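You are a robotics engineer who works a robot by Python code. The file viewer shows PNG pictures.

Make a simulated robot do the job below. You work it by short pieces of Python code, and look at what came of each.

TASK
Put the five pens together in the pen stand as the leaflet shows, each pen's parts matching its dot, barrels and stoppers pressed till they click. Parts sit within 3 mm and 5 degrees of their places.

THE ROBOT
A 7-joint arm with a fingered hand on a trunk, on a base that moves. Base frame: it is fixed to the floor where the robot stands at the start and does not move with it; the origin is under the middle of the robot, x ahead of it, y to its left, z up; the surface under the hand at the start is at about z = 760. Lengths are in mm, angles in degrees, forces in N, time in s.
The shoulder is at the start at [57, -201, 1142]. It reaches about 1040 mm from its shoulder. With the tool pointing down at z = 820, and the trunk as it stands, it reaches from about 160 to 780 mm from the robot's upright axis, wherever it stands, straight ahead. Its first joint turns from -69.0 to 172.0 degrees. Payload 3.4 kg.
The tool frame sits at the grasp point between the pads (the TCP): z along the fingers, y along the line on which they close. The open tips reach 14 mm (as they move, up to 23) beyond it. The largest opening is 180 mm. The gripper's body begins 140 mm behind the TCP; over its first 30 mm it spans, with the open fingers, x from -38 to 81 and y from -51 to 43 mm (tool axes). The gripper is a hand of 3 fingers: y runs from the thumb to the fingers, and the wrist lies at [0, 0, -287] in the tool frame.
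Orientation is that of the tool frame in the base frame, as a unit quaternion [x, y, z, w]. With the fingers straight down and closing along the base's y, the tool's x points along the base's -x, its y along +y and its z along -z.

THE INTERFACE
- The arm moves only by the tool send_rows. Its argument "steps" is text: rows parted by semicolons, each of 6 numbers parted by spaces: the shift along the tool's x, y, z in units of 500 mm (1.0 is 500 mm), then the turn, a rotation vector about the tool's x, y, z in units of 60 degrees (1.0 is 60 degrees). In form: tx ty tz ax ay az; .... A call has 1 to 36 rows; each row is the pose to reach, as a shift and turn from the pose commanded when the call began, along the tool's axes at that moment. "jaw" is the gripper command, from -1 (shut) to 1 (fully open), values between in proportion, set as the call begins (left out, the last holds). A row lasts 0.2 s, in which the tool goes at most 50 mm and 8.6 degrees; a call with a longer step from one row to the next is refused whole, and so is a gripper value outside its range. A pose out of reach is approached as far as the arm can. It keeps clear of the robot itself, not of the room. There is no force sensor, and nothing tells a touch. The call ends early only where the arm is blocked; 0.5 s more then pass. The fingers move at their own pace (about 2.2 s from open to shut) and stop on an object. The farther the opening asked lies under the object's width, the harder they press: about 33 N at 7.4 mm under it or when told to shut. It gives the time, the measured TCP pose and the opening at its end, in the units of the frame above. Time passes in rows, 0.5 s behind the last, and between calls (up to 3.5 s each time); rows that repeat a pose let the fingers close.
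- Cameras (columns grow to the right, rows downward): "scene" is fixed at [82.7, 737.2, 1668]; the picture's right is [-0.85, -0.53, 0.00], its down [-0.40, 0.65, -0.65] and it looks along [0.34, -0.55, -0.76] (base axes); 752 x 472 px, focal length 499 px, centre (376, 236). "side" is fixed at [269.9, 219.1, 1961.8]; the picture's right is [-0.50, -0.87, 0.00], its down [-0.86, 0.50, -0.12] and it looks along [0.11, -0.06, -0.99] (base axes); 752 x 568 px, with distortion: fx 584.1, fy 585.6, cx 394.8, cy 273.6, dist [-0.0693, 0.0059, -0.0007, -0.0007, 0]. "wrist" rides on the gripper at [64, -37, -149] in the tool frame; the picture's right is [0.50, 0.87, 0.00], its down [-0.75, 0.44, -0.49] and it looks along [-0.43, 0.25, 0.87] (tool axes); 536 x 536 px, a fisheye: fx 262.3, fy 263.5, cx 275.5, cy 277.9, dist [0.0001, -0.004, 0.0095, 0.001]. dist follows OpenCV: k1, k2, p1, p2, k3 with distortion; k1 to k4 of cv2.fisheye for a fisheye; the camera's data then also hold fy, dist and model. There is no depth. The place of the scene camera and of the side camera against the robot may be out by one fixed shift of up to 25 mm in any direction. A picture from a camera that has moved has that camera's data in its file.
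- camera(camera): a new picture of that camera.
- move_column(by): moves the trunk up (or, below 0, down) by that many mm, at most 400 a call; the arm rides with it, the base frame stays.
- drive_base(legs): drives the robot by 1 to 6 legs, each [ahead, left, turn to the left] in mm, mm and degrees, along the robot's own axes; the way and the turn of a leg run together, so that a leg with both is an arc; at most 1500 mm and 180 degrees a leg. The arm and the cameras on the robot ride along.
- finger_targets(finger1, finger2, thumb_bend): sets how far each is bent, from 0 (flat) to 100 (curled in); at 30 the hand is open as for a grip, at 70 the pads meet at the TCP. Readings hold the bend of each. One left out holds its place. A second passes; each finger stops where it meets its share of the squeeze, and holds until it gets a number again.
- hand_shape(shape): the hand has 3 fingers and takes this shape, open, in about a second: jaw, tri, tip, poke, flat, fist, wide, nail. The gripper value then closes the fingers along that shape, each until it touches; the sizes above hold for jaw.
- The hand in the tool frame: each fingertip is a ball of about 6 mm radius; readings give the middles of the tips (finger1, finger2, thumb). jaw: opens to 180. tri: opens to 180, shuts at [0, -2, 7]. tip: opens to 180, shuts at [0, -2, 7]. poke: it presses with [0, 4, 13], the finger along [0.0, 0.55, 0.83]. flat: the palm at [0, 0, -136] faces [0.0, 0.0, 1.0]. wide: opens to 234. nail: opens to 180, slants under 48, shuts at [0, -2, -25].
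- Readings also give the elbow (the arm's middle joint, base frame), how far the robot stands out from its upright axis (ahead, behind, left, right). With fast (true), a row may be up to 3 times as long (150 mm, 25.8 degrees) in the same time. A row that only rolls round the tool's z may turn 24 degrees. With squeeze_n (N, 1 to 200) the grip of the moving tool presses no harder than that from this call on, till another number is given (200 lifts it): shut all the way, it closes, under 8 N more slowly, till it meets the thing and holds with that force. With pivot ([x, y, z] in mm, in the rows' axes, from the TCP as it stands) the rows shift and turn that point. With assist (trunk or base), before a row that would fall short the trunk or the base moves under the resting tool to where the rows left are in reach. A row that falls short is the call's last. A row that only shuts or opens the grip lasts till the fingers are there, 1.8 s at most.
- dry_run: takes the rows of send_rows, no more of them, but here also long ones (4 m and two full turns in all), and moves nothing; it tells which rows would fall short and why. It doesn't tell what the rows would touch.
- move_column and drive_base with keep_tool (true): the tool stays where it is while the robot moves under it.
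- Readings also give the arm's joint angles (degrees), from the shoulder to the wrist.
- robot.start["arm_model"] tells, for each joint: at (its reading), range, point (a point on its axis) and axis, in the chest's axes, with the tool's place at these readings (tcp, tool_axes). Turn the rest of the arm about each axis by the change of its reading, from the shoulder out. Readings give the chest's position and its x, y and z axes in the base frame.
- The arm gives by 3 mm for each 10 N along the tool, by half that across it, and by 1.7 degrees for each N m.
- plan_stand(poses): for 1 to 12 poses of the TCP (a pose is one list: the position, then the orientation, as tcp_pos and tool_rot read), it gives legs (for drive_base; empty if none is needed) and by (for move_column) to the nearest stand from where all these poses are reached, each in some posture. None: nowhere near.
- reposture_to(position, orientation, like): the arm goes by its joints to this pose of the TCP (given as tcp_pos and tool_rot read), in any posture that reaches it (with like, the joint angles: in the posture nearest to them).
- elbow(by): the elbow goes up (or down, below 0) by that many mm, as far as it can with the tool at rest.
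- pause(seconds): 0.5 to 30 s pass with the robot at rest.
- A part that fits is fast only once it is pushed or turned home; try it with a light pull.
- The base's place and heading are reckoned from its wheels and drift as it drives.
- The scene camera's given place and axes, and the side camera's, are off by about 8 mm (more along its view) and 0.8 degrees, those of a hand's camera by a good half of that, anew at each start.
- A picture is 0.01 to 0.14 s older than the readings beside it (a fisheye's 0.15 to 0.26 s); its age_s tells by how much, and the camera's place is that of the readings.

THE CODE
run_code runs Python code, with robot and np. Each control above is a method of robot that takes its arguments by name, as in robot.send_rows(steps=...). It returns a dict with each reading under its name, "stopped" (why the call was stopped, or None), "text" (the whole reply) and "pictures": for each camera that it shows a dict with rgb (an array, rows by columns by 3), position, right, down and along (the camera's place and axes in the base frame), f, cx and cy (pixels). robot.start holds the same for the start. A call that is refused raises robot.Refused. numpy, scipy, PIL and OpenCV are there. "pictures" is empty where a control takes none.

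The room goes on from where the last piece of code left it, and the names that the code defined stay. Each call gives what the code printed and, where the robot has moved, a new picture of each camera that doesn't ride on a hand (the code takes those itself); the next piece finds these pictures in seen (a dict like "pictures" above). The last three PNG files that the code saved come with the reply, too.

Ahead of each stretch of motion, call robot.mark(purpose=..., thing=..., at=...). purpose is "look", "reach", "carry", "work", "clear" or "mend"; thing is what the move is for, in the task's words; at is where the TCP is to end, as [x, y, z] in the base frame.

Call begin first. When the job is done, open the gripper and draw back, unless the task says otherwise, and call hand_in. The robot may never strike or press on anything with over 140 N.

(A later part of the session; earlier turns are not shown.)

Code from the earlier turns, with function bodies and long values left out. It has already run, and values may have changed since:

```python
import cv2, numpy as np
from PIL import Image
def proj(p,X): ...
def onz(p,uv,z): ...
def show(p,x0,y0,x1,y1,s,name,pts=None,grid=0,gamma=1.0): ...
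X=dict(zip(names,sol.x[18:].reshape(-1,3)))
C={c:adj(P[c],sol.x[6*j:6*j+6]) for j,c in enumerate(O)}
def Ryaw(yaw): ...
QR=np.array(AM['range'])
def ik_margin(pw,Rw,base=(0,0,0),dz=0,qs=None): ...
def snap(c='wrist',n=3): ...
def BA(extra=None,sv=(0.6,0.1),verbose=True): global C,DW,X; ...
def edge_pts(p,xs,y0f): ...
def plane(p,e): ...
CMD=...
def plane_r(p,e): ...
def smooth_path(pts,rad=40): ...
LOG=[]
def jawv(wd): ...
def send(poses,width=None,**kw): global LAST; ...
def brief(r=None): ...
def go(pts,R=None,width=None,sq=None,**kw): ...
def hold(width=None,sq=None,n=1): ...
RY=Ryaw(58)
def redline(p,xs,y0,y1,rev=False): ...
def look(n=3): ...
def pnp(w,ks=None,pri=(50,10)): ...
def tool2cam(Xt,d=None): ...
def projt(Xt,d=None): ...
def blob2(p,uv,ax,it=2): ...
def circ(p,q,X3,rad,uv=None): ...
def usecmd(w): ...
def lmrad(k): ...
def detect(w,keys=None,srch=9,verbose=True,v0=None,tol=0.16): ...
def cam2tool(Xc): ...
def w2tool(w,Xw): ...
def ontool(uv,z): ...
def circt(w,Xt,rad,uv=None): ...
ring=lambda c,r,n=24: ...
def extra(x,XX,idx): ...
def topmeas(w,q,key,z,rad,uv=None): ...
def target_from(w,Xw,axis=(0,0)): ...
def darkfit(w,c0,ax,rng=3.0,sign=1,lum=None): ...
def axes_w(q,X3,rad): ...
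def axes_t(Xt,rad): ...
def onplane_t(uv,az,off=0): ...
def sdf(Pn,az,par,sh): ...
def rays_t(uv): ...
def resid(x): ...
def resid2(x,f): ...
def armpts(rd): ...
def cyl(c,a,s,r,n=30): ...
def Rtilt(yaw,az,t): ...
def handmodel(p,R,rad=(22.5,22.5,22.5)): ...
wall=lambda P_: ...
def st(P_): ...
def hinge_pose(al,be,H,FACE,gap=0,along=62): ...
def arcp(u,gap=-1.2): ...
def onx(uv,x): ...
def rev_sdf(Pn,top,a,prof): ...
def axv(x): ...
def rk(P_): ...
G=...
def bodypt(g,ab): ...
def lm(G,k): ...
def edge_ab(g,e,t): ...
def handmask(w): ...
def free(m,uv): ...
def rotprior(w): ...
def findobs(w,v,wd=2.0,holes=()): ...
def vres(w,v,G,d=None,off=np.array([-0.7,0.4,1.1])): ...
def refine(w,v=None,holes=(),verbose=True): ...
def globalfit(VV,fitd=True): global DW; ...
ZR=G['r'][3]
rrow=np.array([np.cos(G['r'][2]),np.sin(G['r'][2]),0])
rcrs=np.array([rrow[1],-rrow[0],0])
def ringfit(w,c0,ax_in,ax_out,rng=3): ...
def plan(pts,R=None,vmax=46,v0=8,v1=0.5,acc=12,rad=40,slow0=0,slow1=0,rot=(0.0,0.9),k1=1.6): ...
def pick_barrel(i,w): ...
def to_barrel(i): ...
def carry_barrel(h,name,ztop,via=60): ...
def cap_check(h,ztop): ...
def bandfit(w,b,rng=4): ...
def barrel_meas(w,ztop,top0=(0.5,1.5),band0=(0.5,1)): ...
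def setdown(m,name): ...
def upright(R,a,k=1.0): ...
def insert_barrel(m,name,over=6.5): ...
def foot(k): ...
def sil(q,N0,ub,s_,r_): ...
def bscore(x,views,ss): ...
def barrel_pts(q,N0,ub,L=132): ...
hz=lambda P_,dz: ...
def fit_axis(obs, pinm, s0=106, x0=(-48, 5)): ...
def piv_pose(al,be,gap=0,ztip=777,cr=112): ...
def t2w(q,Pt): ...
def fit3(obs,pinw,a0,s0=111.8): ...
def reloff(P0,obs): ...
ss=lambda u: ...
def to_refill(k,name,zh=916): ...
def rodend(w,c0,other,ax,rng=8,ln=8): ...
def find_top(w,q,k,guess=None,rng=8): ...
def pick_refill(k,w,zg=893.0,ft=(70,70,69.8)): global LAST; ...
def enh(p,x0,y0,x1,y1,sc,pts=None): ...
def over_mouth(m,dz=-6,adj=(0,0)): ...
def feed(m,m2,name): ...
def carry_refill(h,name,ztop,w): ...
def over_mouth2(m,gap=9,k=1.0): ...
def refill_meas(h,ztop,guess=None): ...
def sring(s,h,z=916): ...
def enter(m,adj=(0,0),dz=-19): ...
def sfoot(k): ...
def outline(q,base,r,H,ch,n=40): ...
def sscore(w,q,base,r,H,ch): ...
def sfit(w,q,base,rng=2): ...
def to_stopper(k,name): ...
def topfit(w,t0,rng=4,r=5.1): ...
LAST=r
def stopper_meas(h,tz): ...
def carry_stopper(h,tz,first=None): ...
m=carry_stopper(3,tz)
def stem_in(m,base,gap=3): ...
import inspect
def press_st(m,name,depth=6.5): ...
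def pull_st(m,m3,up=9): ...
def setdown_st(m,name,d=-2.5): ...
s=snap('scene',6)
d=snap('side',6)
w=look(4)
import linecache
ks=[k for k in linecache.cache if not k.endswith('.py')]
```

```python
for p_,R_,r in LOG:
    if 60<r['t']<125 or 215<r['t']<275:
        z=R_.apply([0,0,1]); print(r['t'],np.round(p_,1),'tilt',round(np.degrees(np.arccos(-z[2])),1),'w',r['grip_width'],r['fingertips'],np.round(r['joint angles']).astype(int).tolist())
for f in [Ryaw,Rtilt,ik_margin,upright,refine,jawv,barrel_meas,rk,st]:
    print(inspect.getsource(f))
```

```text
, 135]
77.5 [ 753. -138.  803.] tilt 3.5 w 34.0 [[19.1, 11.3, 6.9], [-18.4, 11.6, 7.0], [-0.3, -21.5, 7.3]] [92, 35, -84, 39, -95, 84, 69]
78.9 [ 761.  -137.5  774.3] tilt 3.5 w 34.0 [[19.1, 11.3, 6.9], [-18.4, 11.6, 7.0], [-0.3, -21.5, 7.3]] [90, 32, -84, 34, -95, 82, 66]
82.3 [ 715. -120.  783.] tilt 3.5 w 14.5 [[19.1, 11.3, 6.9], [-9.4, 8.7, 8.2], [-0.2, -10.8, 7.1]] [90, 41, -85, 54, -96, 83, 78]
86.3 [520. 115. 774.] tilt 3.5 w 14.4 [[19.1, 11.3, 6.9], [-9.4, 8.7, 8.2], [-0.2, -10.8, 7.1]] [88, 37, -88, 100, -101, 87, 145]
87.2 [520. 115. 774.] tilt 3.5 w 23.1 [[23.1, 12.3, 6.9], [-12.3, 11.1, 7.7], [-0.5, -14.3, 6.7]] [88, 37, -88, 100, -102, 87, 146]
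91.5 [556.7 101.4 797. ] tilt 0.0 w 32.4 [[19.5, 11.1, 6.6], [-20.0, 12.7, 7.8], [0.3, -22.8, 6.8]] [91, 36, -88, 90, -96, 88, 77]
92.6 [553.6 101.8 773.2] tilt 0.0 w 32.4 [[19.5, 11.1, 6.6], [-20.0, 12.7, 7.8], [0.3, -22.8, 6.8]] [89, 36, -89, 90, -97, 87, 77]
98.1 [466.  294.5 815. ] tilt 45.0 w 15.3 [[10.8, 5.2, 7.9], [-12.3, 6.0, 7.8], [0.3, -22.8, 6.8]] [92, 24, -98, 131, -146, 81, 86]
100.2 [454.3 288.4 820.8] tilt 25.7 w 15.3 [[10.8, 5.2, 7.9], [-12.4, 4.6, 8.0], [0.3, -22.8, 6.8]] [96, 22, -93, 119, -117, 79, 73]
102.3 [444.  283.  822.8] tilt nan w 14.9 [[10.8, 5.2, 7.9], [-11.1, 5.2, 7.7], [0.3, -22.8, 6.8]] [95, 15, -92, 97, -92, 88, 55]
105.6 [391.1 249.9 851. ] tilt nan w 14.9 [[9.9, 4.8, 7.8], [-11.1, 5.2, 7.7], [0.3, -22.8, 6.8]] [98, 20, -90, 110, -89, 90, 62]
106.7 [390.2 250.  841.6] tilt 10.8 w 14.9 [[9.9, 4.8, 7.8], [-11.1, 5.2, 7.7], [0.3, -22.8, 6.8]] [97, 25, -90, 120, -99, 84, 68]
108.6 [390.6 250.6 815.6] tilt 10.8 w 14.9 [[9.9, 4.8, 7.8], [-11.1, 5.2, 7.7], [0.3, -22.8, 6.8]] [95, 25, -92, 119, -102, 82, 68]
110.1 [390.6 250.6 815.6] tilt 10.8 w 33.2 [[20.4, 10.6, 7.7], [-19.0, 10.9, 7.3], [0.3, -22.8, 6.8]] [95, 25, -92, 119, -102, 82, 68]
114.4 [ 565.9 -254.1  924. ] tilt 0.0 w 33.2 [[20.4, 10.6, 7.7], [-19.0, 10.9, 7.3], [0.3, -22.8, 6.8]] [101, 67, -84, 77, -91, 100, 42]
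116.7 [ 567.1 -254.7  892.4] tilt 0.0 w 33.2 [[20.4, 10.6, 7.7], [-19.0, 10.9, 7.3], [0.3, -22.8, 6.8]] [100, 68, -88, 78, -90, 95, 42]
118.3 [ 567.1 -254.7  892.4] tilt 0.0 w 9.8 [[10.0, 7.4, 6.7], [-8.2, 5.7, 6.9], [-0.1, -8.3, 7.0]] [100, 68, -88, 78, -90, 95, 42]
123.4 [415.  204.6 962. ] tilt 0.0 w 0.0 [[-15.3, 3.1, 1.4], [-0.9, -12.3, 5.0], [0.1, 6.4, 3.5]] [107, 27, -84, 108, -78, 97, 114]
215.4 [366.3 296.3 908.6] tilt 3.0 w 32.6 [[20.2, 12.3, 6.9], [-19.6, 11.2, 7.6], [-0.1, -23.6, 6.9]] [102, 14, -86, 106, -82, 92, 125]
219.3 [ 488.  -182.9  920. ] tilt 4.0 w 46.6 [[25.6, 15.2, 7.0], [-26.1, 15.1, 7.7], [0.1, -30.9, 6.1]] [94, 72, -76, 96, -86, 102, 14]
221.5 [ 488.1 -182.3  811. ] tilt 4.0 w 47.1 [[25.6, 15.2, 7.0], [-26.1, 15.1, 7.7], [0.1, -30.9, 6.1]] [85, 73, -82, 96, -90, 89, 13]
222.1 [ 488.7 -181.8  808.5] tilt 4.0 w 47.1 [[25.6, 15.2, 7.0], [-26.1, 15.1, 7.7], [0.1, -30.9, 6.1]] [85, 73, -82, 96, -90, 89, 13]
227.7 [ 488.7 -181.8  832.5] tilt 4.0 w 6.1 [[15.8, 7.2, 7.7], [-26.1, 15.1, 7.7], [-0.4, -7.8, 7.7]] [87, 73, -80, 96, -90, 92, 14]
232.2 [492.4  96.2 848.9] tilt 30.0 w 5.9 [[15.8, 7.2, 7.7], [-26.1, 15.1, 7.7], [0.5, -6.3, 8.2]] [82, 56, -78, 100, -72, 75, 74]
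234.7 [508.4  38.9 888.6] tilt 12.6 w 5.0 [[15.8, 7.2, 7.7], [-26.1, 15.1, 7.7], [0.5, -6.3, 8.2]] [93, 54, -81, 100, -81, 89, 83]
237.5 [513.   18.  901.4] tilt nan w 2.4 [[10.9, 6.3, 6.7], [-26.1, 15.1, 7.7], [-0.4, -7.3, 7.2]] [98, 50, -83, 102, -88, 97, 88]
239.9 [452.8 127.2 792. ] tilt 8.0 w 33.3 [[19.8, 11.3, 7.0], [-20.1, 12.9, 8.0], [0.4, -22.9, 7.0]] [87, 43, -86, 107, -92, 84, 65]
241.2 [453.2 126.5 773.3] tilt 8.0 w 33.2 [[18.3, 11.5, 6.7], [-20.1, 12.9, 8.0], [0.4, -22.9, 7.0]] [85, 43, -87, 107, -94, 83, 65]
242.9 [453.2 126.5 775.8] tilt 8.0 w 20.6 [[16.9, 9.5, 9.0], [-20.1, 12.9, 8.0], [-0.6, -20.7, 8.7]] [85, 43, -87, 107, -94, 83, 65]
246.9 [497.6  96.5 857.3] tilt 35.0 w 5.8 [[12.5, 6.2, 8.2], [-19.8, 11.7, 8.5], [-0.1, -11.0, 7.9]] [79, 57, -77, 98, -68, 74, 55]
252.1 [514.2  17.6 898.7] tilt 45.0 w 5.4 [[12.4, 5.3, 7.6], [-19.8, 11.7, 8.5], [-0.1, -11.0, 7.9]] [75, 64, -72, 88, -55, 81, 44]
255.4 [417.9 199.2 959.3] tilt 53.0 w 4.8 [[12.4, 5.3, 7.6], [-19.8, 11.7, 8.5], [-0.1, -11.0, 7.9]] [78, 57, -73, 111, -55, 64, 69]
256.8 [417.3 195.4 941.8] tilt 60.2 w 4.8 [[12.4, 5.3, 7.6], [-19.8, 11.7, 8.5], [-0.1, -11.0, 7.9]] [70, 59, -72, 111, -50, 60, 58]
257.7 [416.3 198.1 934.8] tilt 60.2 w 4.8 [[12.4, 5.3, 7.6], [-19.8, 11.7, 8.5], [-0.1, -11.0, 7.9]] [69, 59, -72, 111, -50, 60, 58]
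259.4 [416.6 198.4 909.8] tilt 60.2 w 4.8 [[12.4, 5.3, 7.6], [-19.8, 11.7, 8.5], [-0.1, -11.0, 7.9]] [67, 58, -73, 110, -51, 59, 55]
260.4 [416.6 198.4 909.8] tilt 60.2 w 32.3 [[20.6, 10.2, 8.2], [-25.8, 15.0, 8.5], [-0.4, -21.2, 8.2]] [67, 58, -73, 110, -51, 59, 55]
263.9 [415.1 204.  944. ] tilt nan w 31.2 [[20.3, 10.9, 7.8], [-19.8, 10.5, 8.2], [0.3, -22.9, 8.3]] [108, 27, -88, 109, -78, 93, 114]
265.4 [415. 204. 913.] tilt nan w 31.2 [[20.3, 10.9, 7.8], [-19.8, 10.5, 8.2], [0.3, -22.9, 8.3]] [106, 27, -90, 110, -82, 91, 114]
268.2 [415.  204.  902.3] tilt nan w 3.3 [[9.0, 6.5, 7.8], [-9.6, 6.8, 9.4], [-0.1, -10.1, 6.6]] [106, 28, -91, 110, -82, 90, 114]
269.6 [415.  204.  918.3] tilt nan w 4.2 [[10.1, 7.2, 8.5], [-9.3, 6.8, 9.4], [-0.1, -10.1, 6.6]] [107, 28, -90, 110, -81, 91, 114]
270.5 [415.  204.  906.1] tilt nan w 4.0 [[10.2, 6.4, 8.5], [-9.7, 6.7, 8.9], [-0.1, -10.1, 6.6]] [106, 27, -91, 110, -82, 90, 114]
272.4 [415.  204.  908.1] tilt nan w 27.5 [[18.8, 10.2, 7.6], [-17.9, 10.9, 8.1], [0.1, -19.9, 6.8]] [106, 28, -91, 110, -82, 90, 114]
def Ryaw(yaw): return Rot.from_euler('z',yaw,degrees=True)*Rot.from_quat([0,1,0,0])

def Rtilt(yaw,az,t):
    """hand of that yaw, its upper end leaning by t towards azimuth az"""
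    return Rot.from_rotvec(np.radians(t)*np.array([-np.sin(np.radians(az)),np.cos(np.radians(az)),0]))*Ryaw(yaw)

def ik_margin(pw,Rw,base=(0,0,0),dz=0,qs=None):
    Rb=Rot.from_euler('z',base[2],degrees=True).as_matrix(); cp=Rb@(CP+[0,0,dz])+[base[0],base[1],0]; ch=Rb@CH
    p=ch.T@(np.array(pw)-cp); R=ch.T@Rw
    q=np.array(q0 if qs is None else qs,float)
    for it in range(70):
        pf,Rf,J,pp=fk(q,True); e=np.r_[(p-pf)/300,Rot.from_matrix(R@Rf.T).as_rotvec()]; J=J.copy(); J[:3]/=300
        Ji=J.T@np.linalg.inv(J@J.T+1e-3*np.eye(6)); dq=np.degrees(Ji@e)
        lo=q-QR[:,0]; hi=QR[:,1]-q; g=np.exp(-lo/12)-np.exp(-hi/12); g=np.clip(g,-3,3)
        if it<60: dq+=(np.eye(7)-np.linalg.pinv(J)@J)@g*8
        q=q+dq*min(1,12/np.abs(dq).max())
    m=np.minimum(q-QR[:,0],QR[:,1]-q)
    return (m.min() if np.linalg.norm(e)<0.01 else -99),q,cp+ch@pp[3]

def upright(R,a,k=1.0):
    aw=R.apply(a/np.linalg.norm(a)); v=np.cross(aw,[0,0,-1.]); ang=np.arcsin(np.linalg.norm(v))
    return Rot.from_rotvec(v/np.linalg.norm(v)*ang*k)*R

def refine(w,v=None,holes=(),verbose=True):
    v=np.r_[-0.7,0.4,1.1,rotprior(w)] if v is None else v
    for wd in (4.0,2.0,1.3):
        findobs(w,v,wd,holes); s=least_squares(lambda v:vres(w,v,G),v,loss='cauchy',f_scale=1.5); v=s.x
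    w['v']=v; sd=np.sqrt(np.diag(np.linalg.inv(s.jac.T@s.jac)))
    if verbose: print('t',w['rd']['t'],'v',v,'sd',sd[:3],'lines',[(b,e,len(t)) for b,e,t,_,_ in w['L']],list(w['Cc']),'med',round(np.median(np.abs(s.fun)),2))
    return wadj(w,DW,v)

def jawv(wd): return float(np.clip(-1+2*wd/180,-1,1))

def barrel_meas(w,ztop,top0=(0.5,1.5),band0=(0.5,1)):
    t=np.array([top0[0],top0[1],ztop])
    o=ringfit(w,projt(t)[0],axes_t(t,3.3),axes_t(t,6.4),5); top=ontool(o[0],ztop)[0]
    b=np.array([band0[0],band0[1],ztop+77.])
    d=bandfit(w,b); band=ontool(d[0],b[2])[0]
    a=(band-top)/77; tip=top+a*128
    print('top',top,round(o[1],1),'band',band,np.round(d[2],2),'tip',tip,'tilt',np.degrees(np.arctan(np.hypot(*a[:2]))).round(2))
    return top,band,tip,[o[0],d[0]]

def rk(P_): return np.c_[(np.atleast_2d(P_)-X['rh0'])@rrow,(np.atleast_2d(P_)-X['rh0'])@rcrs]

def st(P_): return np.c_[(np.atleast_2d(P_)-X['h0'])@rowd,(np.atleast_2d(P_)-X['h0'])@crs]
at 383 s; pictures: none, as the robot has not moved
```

```python
usecmd(w); 
q=refine(w,v=np.r_[-1.3,0.5,9.0,rotprior(w)])
s=snap('scene',8); d=snap('side',8)
Image.fromarray(np.hstack([show(s,405,175,495,235,10,None,None,5),show(d,432,232,548,292,10,None,None,5)])).save('a.png')
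show(w,225,230,365,390,7,'b.png',None,10)
print(G['r'],G['s'],QR)
```

```text
t 383.1 v [-2.15  1.51  9.81 -0.38  0.06  0.46] sd [0.19 0.24 0.17] lines [('r', 1, 19), ('r', 2, 26), ('r', 3, 26)] ['rh0', 'rh1', 'rh2', 'rh4'] med 0.23
[ 454.8  -279.35    1.79  793.08   56.1    -0.    -37.79  262.02  -80.12  140.29] [414.07 204.77   2.05 794.95  51.87  32.03 -36.05 243.29 -32.55  52.47] [[ -66.  170.]
 [ -23.  147.]
 [-147.  147.]
 [   2.  144.]
 [-164.  164.]
 [-115.  115.]
 [-172.  172.]]
at 383 s; pictures: b.png
```

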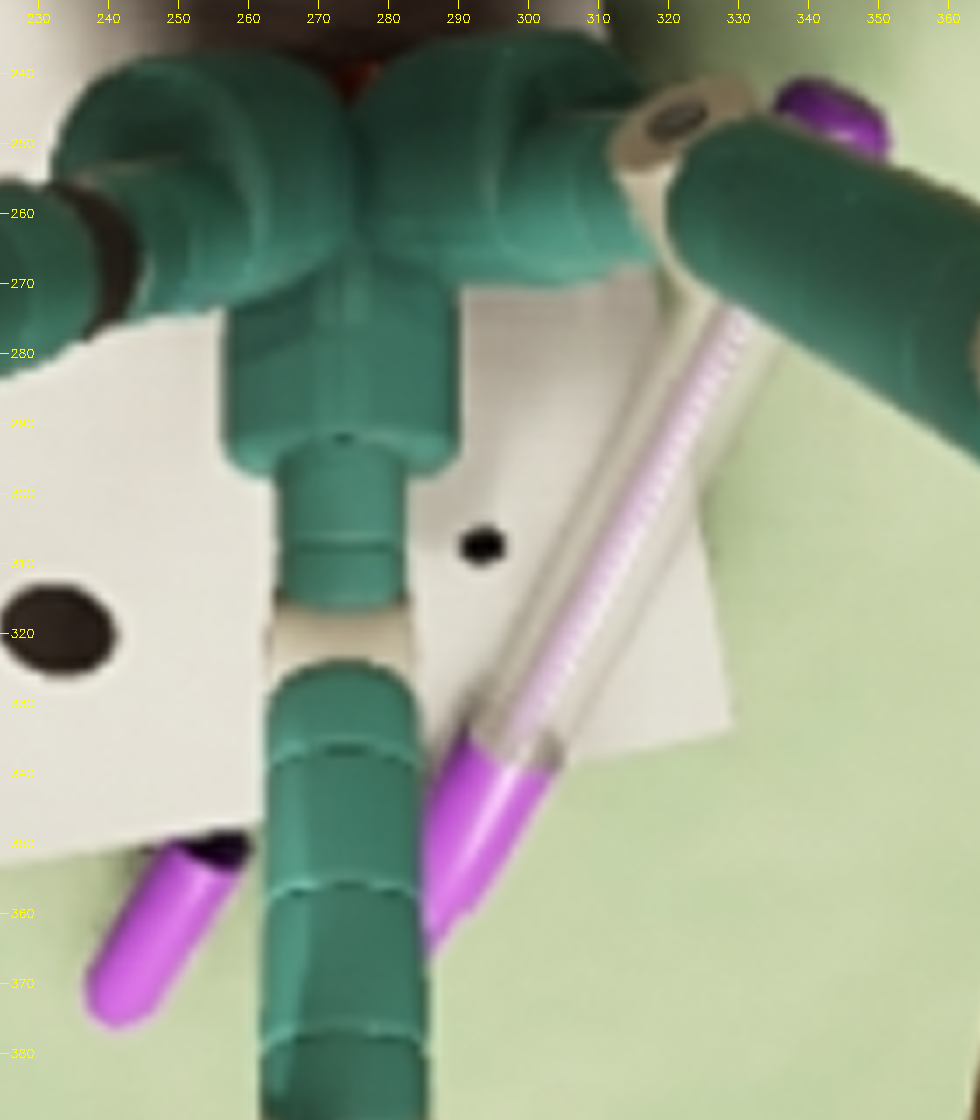

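```python
ZP=ZR+6.4
cap_o=[onz(C['side'],(462.2,252.0),765)[0],onz(C['scene'],(431.0,215.2),765)[0],onz(q,(254.5,350.5),765)[0]]
cap_c=[onz(C['side'],(439.2,253.6),765)[0],onz(C['scene'],(414.3,222.9),765)[0],onz(q,(240.0,373.5),765)[0]]
print('cap open',np.round(cap_o,1),'\nclosed',np.round(cap_c,1))
pen_n=[onz(C['side'],(469.7,259.4),ZP)[0],onz(C['scene'],(441.2,210.8),ZP)[0]]
pen_b=[onz(C['side'],(497,255.4),ZP)[0],onz(C['scene'],(459.3,199.3),ZP)[0],onz(q,(298,336.5),ZP)[0]]
pen_e=[onz(C['side'],(541.3,248.6),ZP)[0],onz(C['scene'],(487.3,183.4),ZP)[0],onz(q,(344.5,244),ZP)[0]]
print('nose',np.round(pen_n,1),'\nband',np.round(pen_b,1),'\nend',np.round(pen_e,1))
for nm,P_ in (('co',cap_o),('cc',cap_c),('n',pen_n),('b',pen_b),('e',pen_e)): print(nm,rk(np.mean(P_,0)))
print('table edge',onz(C['side'],[(698,163),(560,252),(450,345),(192,520)],758), rk(onz(C['side'],[(698,163),(560,252),(450,345),(192,520)],758)))
Image.fromarray(np.hstack([show(s,405,175,495,235,9,None,None,5),show(d,432,232,548,292,9,None,None,5)])).save('a.png')
show(d,400,150,640,390,4,'b.png',None,20);
```

```text
cap open [[393.2   1.6 765. ]
 [393.8  -0.1 765. ]
 [394.    5.8 765. ]] 
closed [[414.   43.8 765. ]
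 [415.1  42.2 765. ]
 [414.9  45.7 765. ]]
nose [[370.2   2.6 799.5]
 [369.3   4.  799.5]] 
band [[349.8 -48.3 799.5]
 [350.5 -51.1 799.5]
 [349.7 -44.9 799.5]] 
end [[ 317.  -131.9  799.5]
 [ 317.2 -135.2  799.5]
 [ 317.2 -130.6  799.5]]
co [[288.3    1.17]]
cc [[324.28  30.62]]
n [[294.37 -22.01]]
b [[248.41 -52.4 ]]
e [[ 173.03 -102.73]]
table edge [[ 304.27 -536.54  758.  ]
 [ 292.35 -174.43  758.  ]
 [ 244.19  118.71  758.  ]
 [ 202.75  734.4   758.  ]] [[-218.6  -202.53]
 [ 137.53 -135.96]
 [ 434.15 -119.67]
 [1044.26  -27.14]]
at 383 s; pictures: a.png, b.png
```

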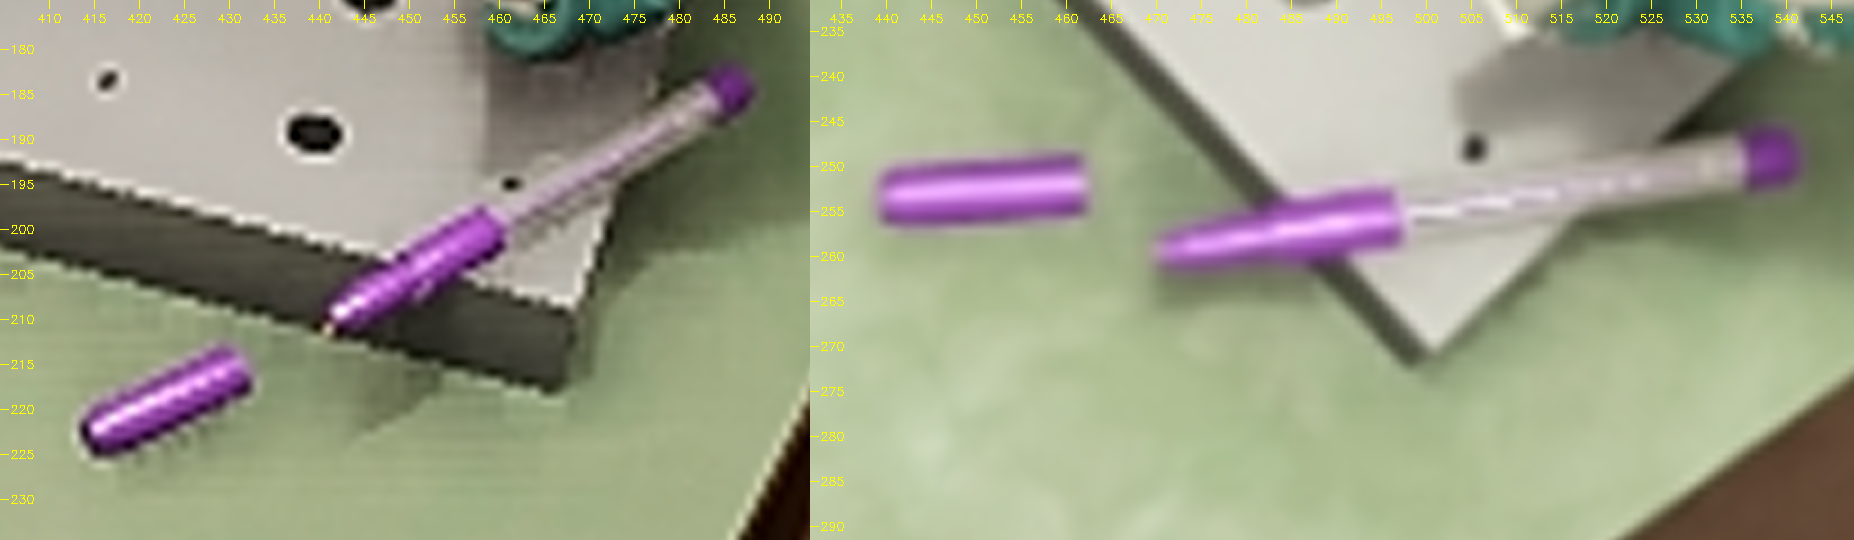

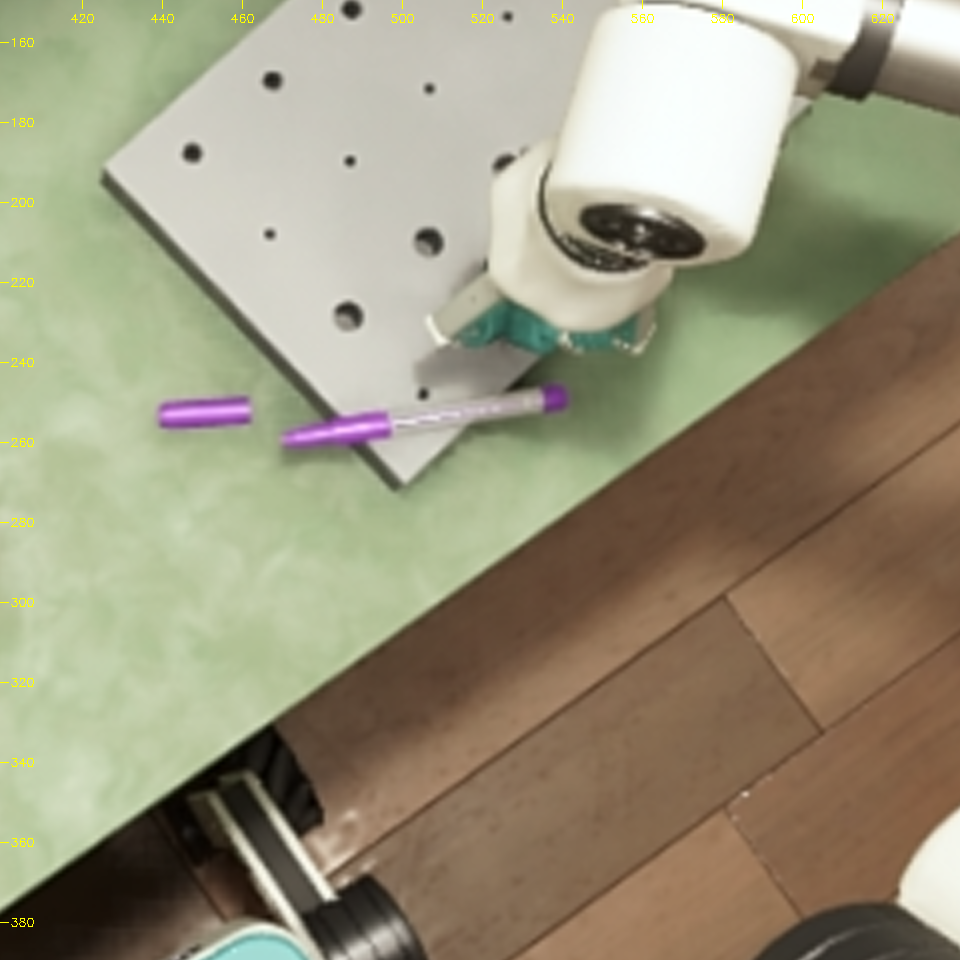

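```python
CO=np.array([393.6,2.3,765]); CK=np.array([414.6,43.9,765]); cu=(CK-CO)/np.linalg.norm(CK-CO); azc=np.degrees(np.arctan2(cu[1],cu[0]))
PN=np.array([369.8,3.3,ZP]); PE=np.array([317.1,-132.3,ZP]); pu=(PN-PE)/np.linalg.norm(PN-PE); azp=np.degrees(np.arctan2(pu[1],pu[0])); print(azc,azp)
BASE=(-8.5,201.1,-0.1); qs=LAST['joint angles']
def ik(p,R,qs=qs):
    m_,q_,el=ik_margin(p,R.as_matrix(),BASE,0,qs); print(round(m_,1),np.round(q_),np.round(el)); return q_
ik(CMD['p'],RY)
ik(CO+cu*36+[0,0,9],Ryaw(azc-30))
azF=np.degrees(np.arctan2(-rcrs[1],-rcrs[0]))%360; print('azF',azF)
pf=X['rh0']+rrow*215+rcrs*178; pf[2]=812
ik(pf,Rtilt(azF-90,azF,45)); ik(pf,Ryaw(azF-90)); ik([520,60,774],Ryaw(135)); ik(X['h3']+[0,0,22],Ryaw(117.6))
pg=PN-pu*131
for nm,off in (('f2 down',30),('thumb down',270),('f1 down',150)):
    for ln in (60,65):
        print(nm,ln,end=' '); ik(pg,Rtilt((azp+180-off)%360,azp+180,ln))
```

```text
63.21500449249781 68.76172977321175
20.4 [ 106.   83. -107.  124.  -94.   83.   73.] [ 125. -379. 1144.]
24.6 [ 102.   54. -109.  119.  -95.   76.  123.] [ 301. -293. 1153.]
azF 192.47372820034303
19.8 [  97.   72. -104.  124. -137.   48.   59.] [ 197. -357. 1134.]
36.9 [ 105.   48. -108.   87.  -84.   78.   25.] [ 325. -268. 1169.]
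38.8 [ 102.   43. -108.   98.  -89.   75.   10.] [ 351. -240. 1155.]
26.3 [ 105.    3. -103.  104.  -85.   76.   72.] [ 431.    8. 1190.]
f2 down 60 3.8 [ 128.  125. -143.  109.  -52.   66. -159.] [-118. -325. 1015.]
f2 down 65 1.0 [ 139.  133. -146.  105.  -56.   75. -158.] [-121. -294.  957.]
thumb down 60 24.6 [  81.  110. -122.  114.  -20.   48.   54.] [ -59. -371. 1155.]
thumb down 65 25.2 [  75.  108. -122.  113.  -10.   50.   44.] [ -43. -375. 1160.]
f1 down 60 16.1 [  95.  112. -131.  112.  -28.   51.  -58.] [ -78. -365. 1126.]
f1 down 65 10.6 [  98.  112. -136.  110.  -22.   54.  -65.] [ -75. -366. 1117.]
at 383 s; pictures: none, as the robot has not moved
```

```python
R1=Ryaw(azc-30); T1=CO+cu*36+[1.4,-1.0,0]; c=CMD['p'].copy()
robot.mark(purpose='mend',thing='purple cap',at=[T1[0],T1[1],774])
send([(c+[0,0,dz],RY) for dz in (8,17,27)])
go([[c[0]+3,c[1]+10,862],[T1[0],T1[1],858],[T1[0],T1[1],812]],R=R1,width=33,sq=8,rad=[20,32],vmax=32,acc=7,v0=8,rot=(0.1,0.8))
w=look(4); usecmd(w); q=refine(w)
print('open',w2tool(w,CO),'closed',w2tool(w,CK),'nose',w2tool(w,PN))
show(w,185,130,365,340,5,'a.png',proj(q,np.array([CO,CK,PN])),10);
Image.fromarray(w['rgb']).resize((1072,1072),Image.BICUBIC).save('b.png')
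```

```text
t 387.0 cmd [411.22  33.44 812.  ] tcp-cmd [-1.32 -0.54  1.4 ] rot [0.22 0.07 0.25] w 32.9 tips [[20.1, 10.8, 7.4], [-19.7, 10.9, 7.0], [0.7, -23.6, 6.8]] q [116.6, 51.4, -119.8, 120.5, -86.9, 71.7, 122.1]
t 387.0 v [-2.15 -0.6   0.7   0.06  0.02  0.21] sd [0.24 0.17 0.16] lines [('s', 0, 11), ('s', 2, 6), ('s', 3, 12), ('r', 1, 15), ('r', 2, 9), ('r', 3, 17)] ['rh3', 'rh4'] med 0.23
open [[ 29.66 -17.44  47.73]] closed [[-10.78   5.71  47.77]] nose [[48.96 -3.46 13.26]]
at 387 s; pictures: scene, side, a.png, b.png
```

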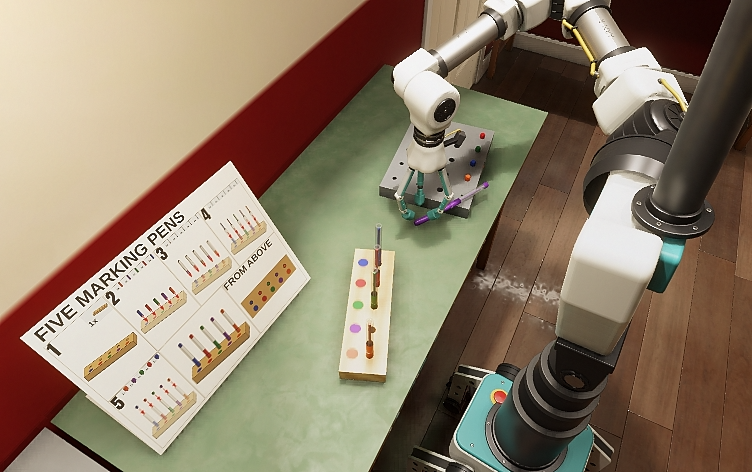

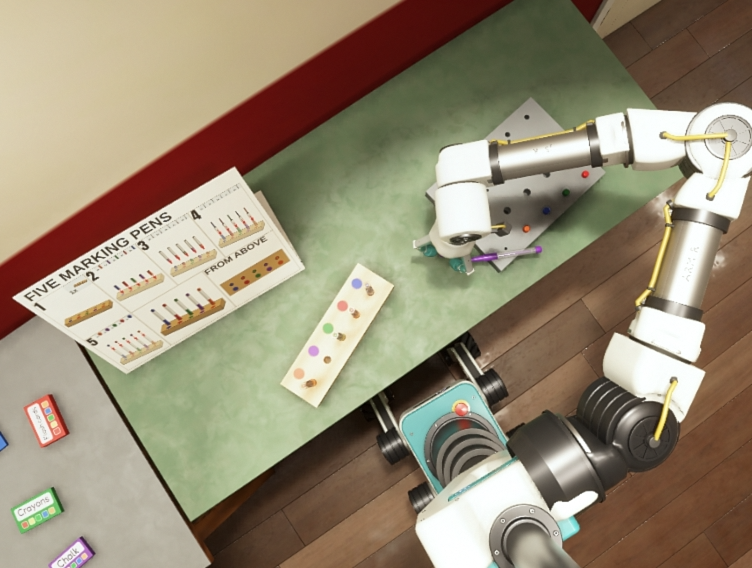

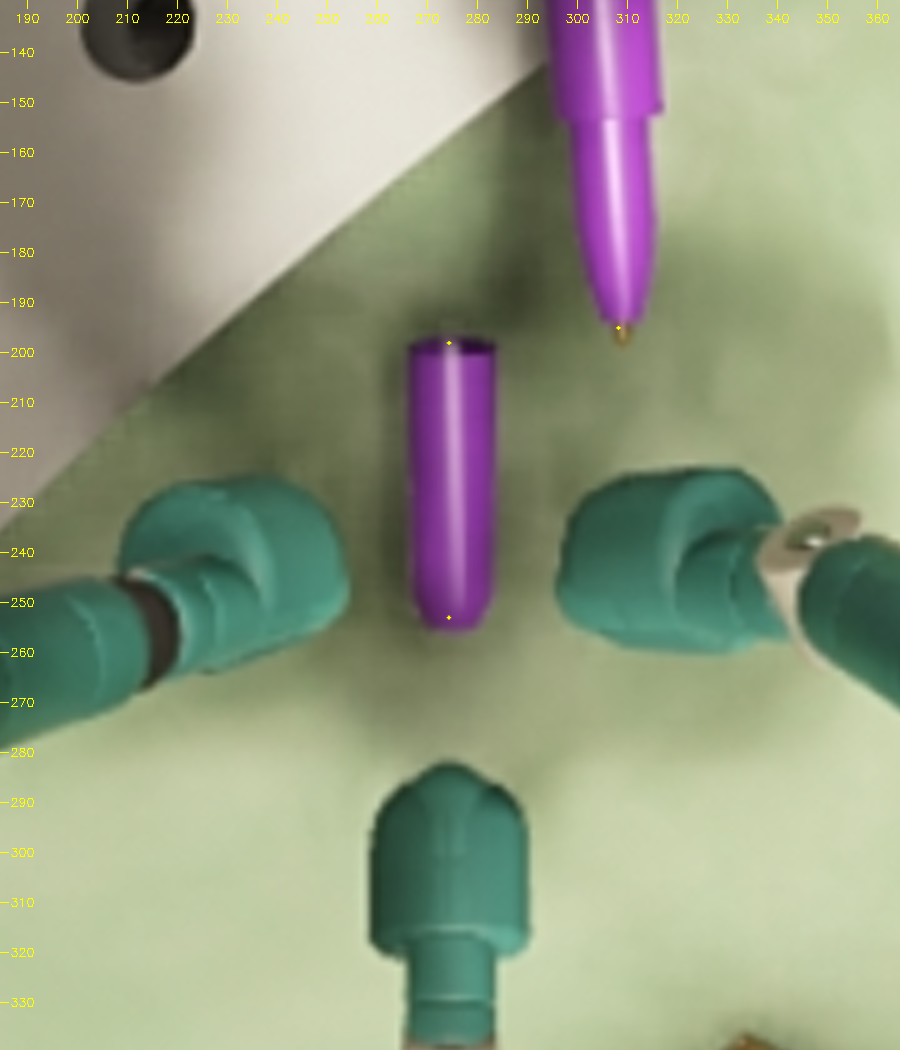

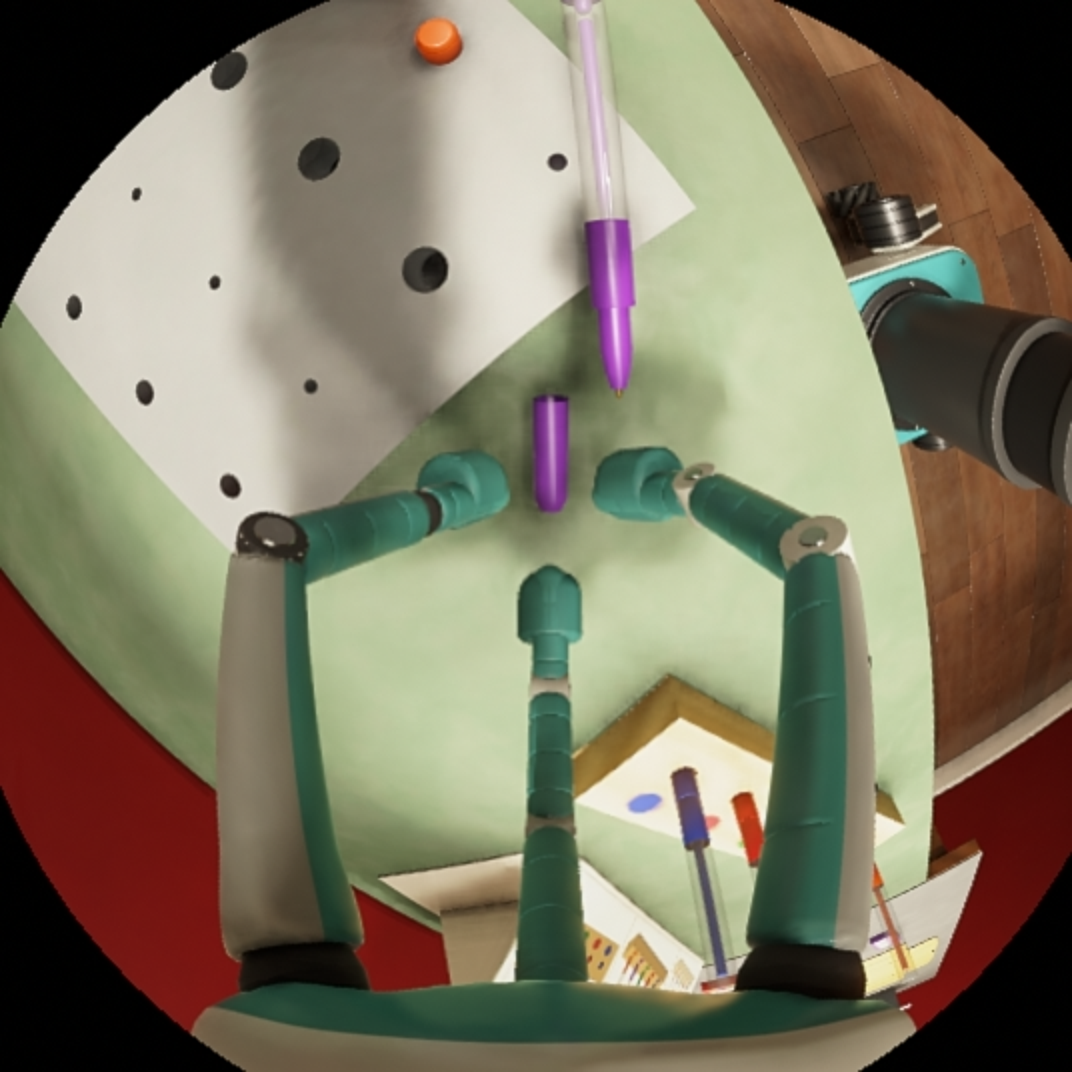

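```python
c=CMD['p'].copy(); dd=R1.apply([0.25,0.45,0])+cu*1.3
go([np.r_[(c+dd)[:2],800],np.r_[(c+dd)[:2],774.4]],rad=5,vmax=11,acc=3,v0=5)
w=look(3); usecmd(w); q=refine(w); print('open',w2tool(w,CO),'closed',w2tool(w,CK))
a_=show(w,215,170,335,330,5,None,proj(q,np.array([CO,CK,PN])),10)
LAST=robot.finger_targets(finger1=69,thumb_bend=69); brief(); print(LAST['bend'])
w=look(3); usecmd(w)
Image.fromarray(np.hstack([a_,show(w,215,170,335,330,5,None,None,10)])).save('a.png')
```

```text
t 388.6 cmd [411.35  34.84 774.4 ] tcp-cmd [-1.55 -0.54  3.  ] rot [0.22 0.07 0.25] w 32.9 tips [[20.1, 10.8, 7.4], [-19.7, 10.9, 7.0], [0.7, -23.6, 6.8]] q [112.4, 50.2, -120.9, 119.4, -90.9, 68.8, 123.4]
t 388.6 v [-1.98 -0.34  1.85  0.02  0.01  0.3 ] sd [0.22 0.14 0.14] lines [('s', 0, 11), ('r', 1, 15), ('r', 2, 6), ('r', 3, 15)] ['rh3'] med 0.2
open [[ 30.74 -18.55  11.27]] closed [[-9.73  4.54 11.28]]
t 390.1 cmd [411.35  34.84 774.4 ] tcp-cmd [-1.05 -0.74  2.7 ] rot [0.22 0.07 0.25] w 7.4 tips [[11.6, 8.2, 9.1], [-19.7, 10.9, 7.0], [0.7, -11.6, 8.5]] q [112.3, 50.2, -120.9, 119.3, -91.0, 68.8, 123.3]
[66.0, 63.0, 69.0]
at 390 s; pictures: scene, side, a.png
```

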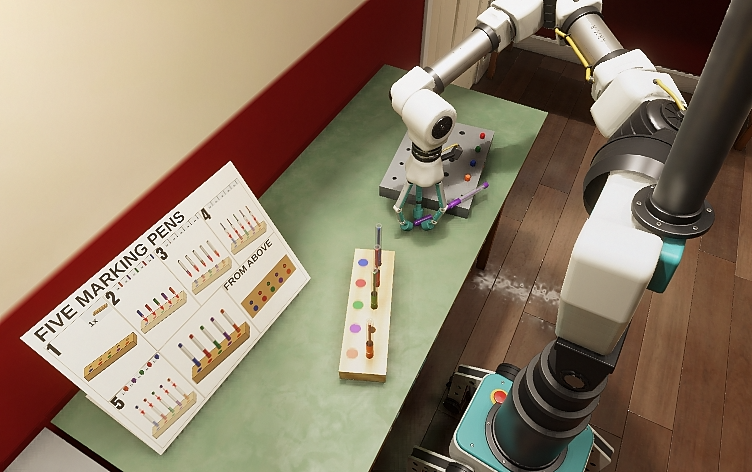

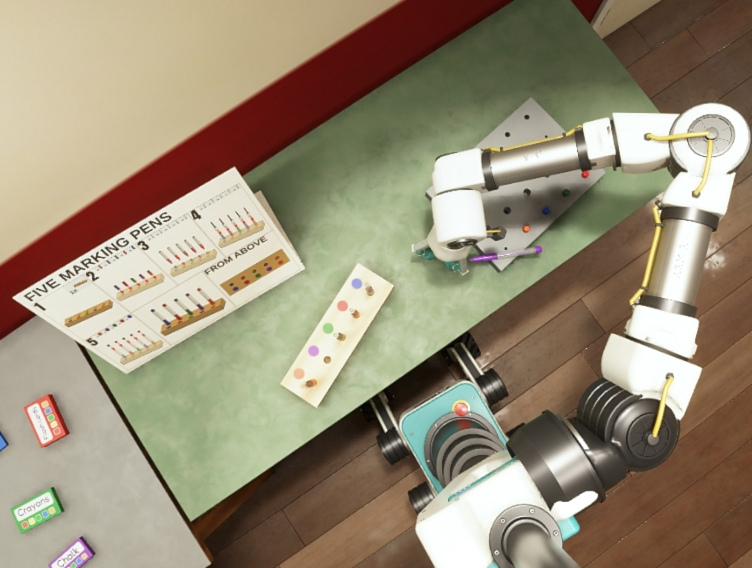

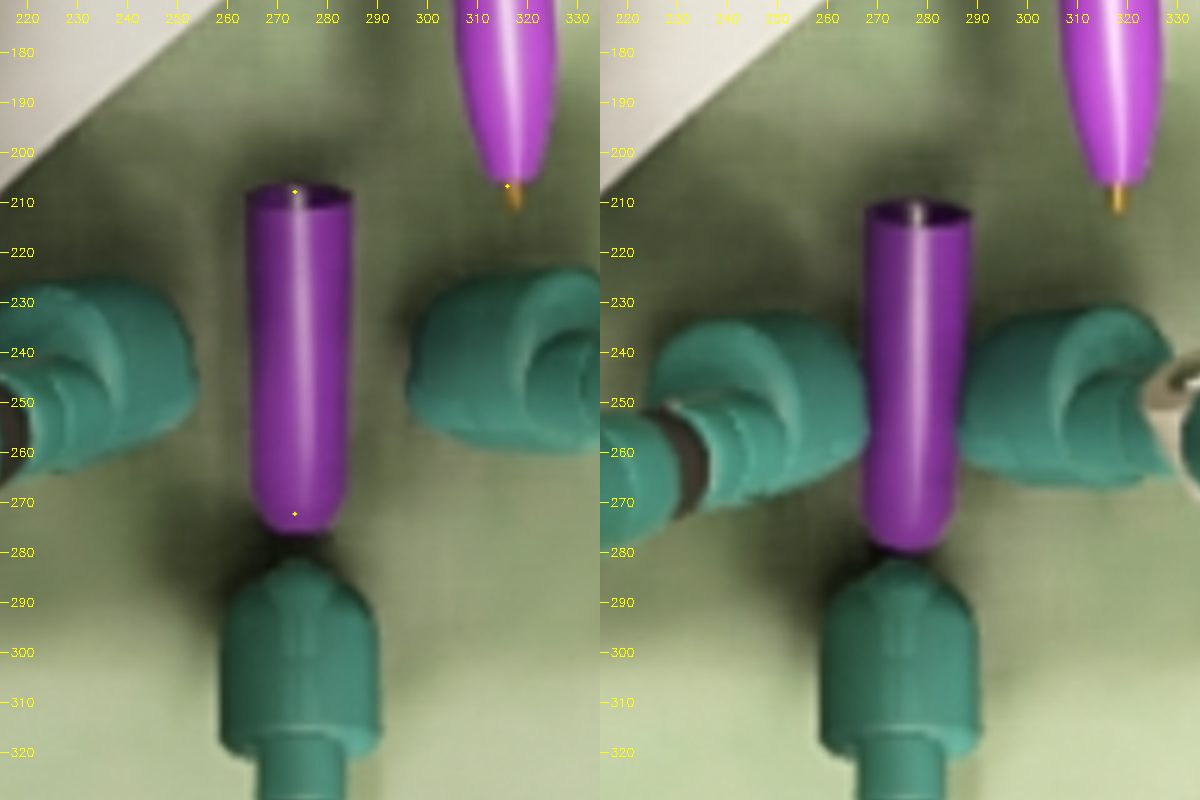

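```python
c=CMD['p'].copy(); T2=X['rh0']+rrow*328+rcrs*150; R2=Ryaw(150)
robot.mark(purpose='mend',thing='purple cap',at=[T2[0],T2[1],775])
v1=X['rh0']+rrow*330+rcrs*45
go([c+[2,4,9],[v1[0],v1[1],787],[T2[0],T2[1],786],[T2[0],T2[1],775.0]],R=R2,rad=[5,12,9],vmax=22,acc=5,v0=3,rot=(0.12,0.88))
w=look(3); usecmd(w); q=refine(w); a_=show(w,215,170,335,330,5,None,None,10)
hold(width=33,n=2)
w=look(3); usecmd(w); q=refine(w)
Image.fromarray(np.hstack([a_,show(w,215,170,335,330,5,None,None,10)])).save('a.png')
```

```text
t 396.0 cmd [530.42  73.31 775.  ] tcp-cmd [-2.12 -0.01  2.9 ] rot [-0.11  0.03  0.09] w 6.9 tips [[13.5, 7.2, 8.2], [-19.7, 10.9, 7.0], [-0.1, -8.9, 6.8]] q [107.0, 38.6, -114.9, 96.4, -84.3, 70.9, -4.7]
t 396.0 v [-1.42  1.05  0.66 -0.12  0.2  -0.02] sd [0.29 0.5  0.45] lines [('s', 3, 9), ('r', 3, 14)] ['d1', 'd2', 'd3', 'd4', 'rh2', 'rh3'] med 0.22
t 397.1 cmd [530.42  73.31 775.  ] tcp-cmd [-2.22  0.09  2.8 ] rot [-0.11  0.03 -0.02] w 35.3 tips [[21.6, 12.2, 8.1], [-27.1, 15.1, 7.4], [0.0, -21.9, 7.9]] q [107.0, 38.6, -114.9, 96.4, -84.3, 70.9, -4.7]
t 397.1 v [-1.5   1.44  0.56 -0.11  0.02 -0.  ] sd [0.29 0.68 0.44] lines [('s', 3, 6), ('r', 3, 13)] ['d2', 'd3', 'd4', 'rh2'] med 0.23
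at 397 s; pictures: scene, side, a.png
```

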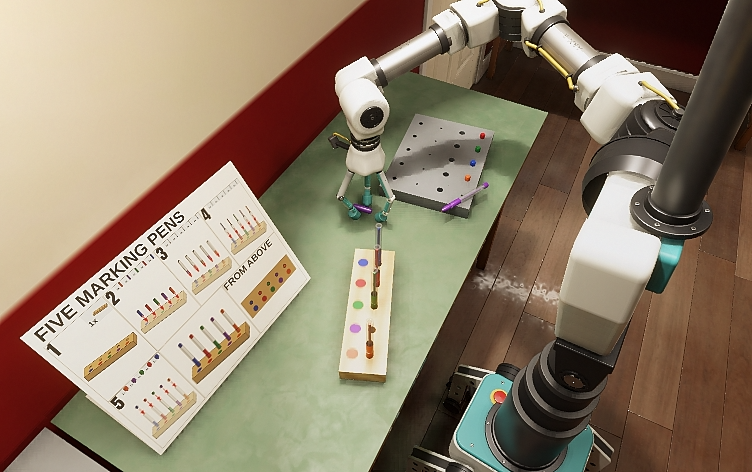

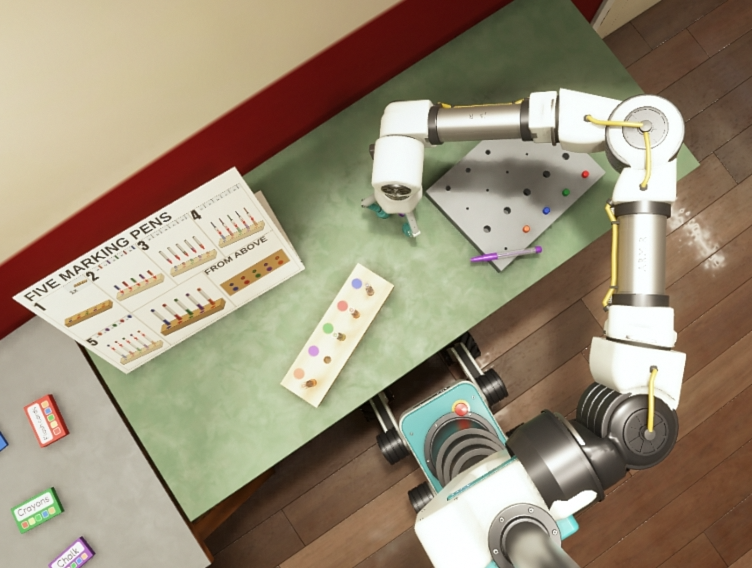

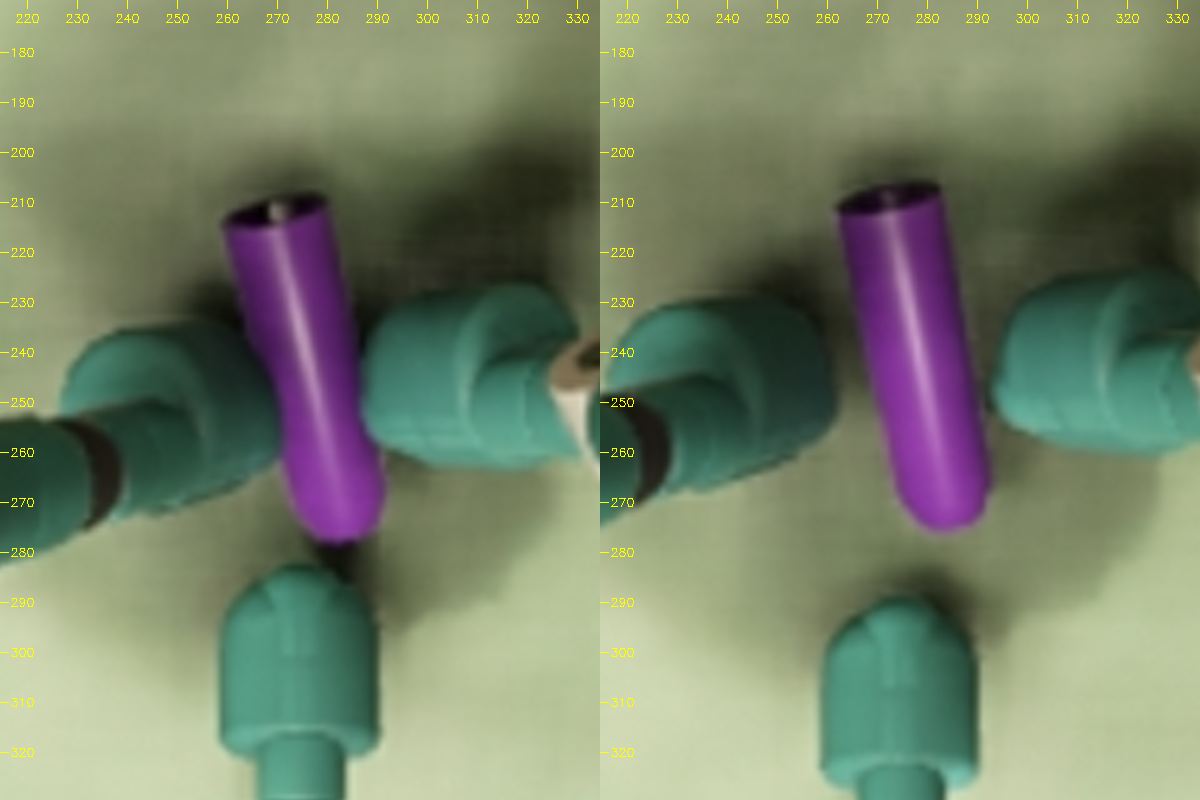

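```python
w=look(3); usecmd(w); q=refine(w)
show(w,215,170,335,330,5,'b.png',None,10)
ends=onz(q,[[272.5,209.0],[283.6,272.3]],765); print(ends,np.linalg.norm(ends[1]-ends[0]))
cu=(ends[1]-ends[0])/np.linalg.norm(ends[1]-ends[0]); azc=np.degrees(np.arctan2(cu[1],cu[0]))%360; print(azc)
R3=Ryaw(azc-90); T3=ends[0]+cu*2.5+[1.3,-0.8,0]; c=CMD['p'].copy()
robot.mark(purpose='mend',thing='purple cap',at=[T3[0],T3[1],773])
go([[c[0],c[1],802],[T3[0],T3[1],803],[T3[0],T3[1],796]],R=R3,width=34,rad=[12,6],vmax=12,v0=6,acc=4,rot=(0.2,0.97))
w=look(4); usecmd(w); q=refine(w)
show(w,215,195,375,335,7,'a.png',proj(q,ends),10,0.8); print(w2tool(w,ends))
```

```text
t 397.1 v [-1.52  1.39  0.58 -0.11  0.01 -0.  ] sd [0.3  0.7  0.44] lines [('s', 3, 6), ('r', 3, 13)] ['d2', 'd3', 'd4', 'rh2'] med 0.24
[[564.21  75.72 765.  ]
 [518.49  68.15 765.  ]] 46.344164195608194
189.401384548951
t 400.3 cmd [563.04  74.52 796.  ] tcp-cmd [-0.64 -1.02  0.7 ] rot [-0.1   0.24  0.25] w 33.9 tips [[19.7, 12.5, 6.3], [-21.5, 12.2, 6.6], [-0.2, -23.9, 8.7]] q [109.1, 36.2, -115.5, 90.1, -80.2, 72.1, 40.7]
t 400.3 v [-0.1   1.23  1.08 -0.06  0.1   0.66] sd [0.26 0.33 0.5 ] lines [('s', 0, 8), ('s', 2, 7), ('s', 3, 4), ('r', 1, 28), ('r', 3, 15)] ['rh4'] med 0.24
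[[-0.33 -2.38 32.1 ]
 [-0.86 43.96 32.19]]
at 400 s; pictures: scene, side, b.png, a.png
```

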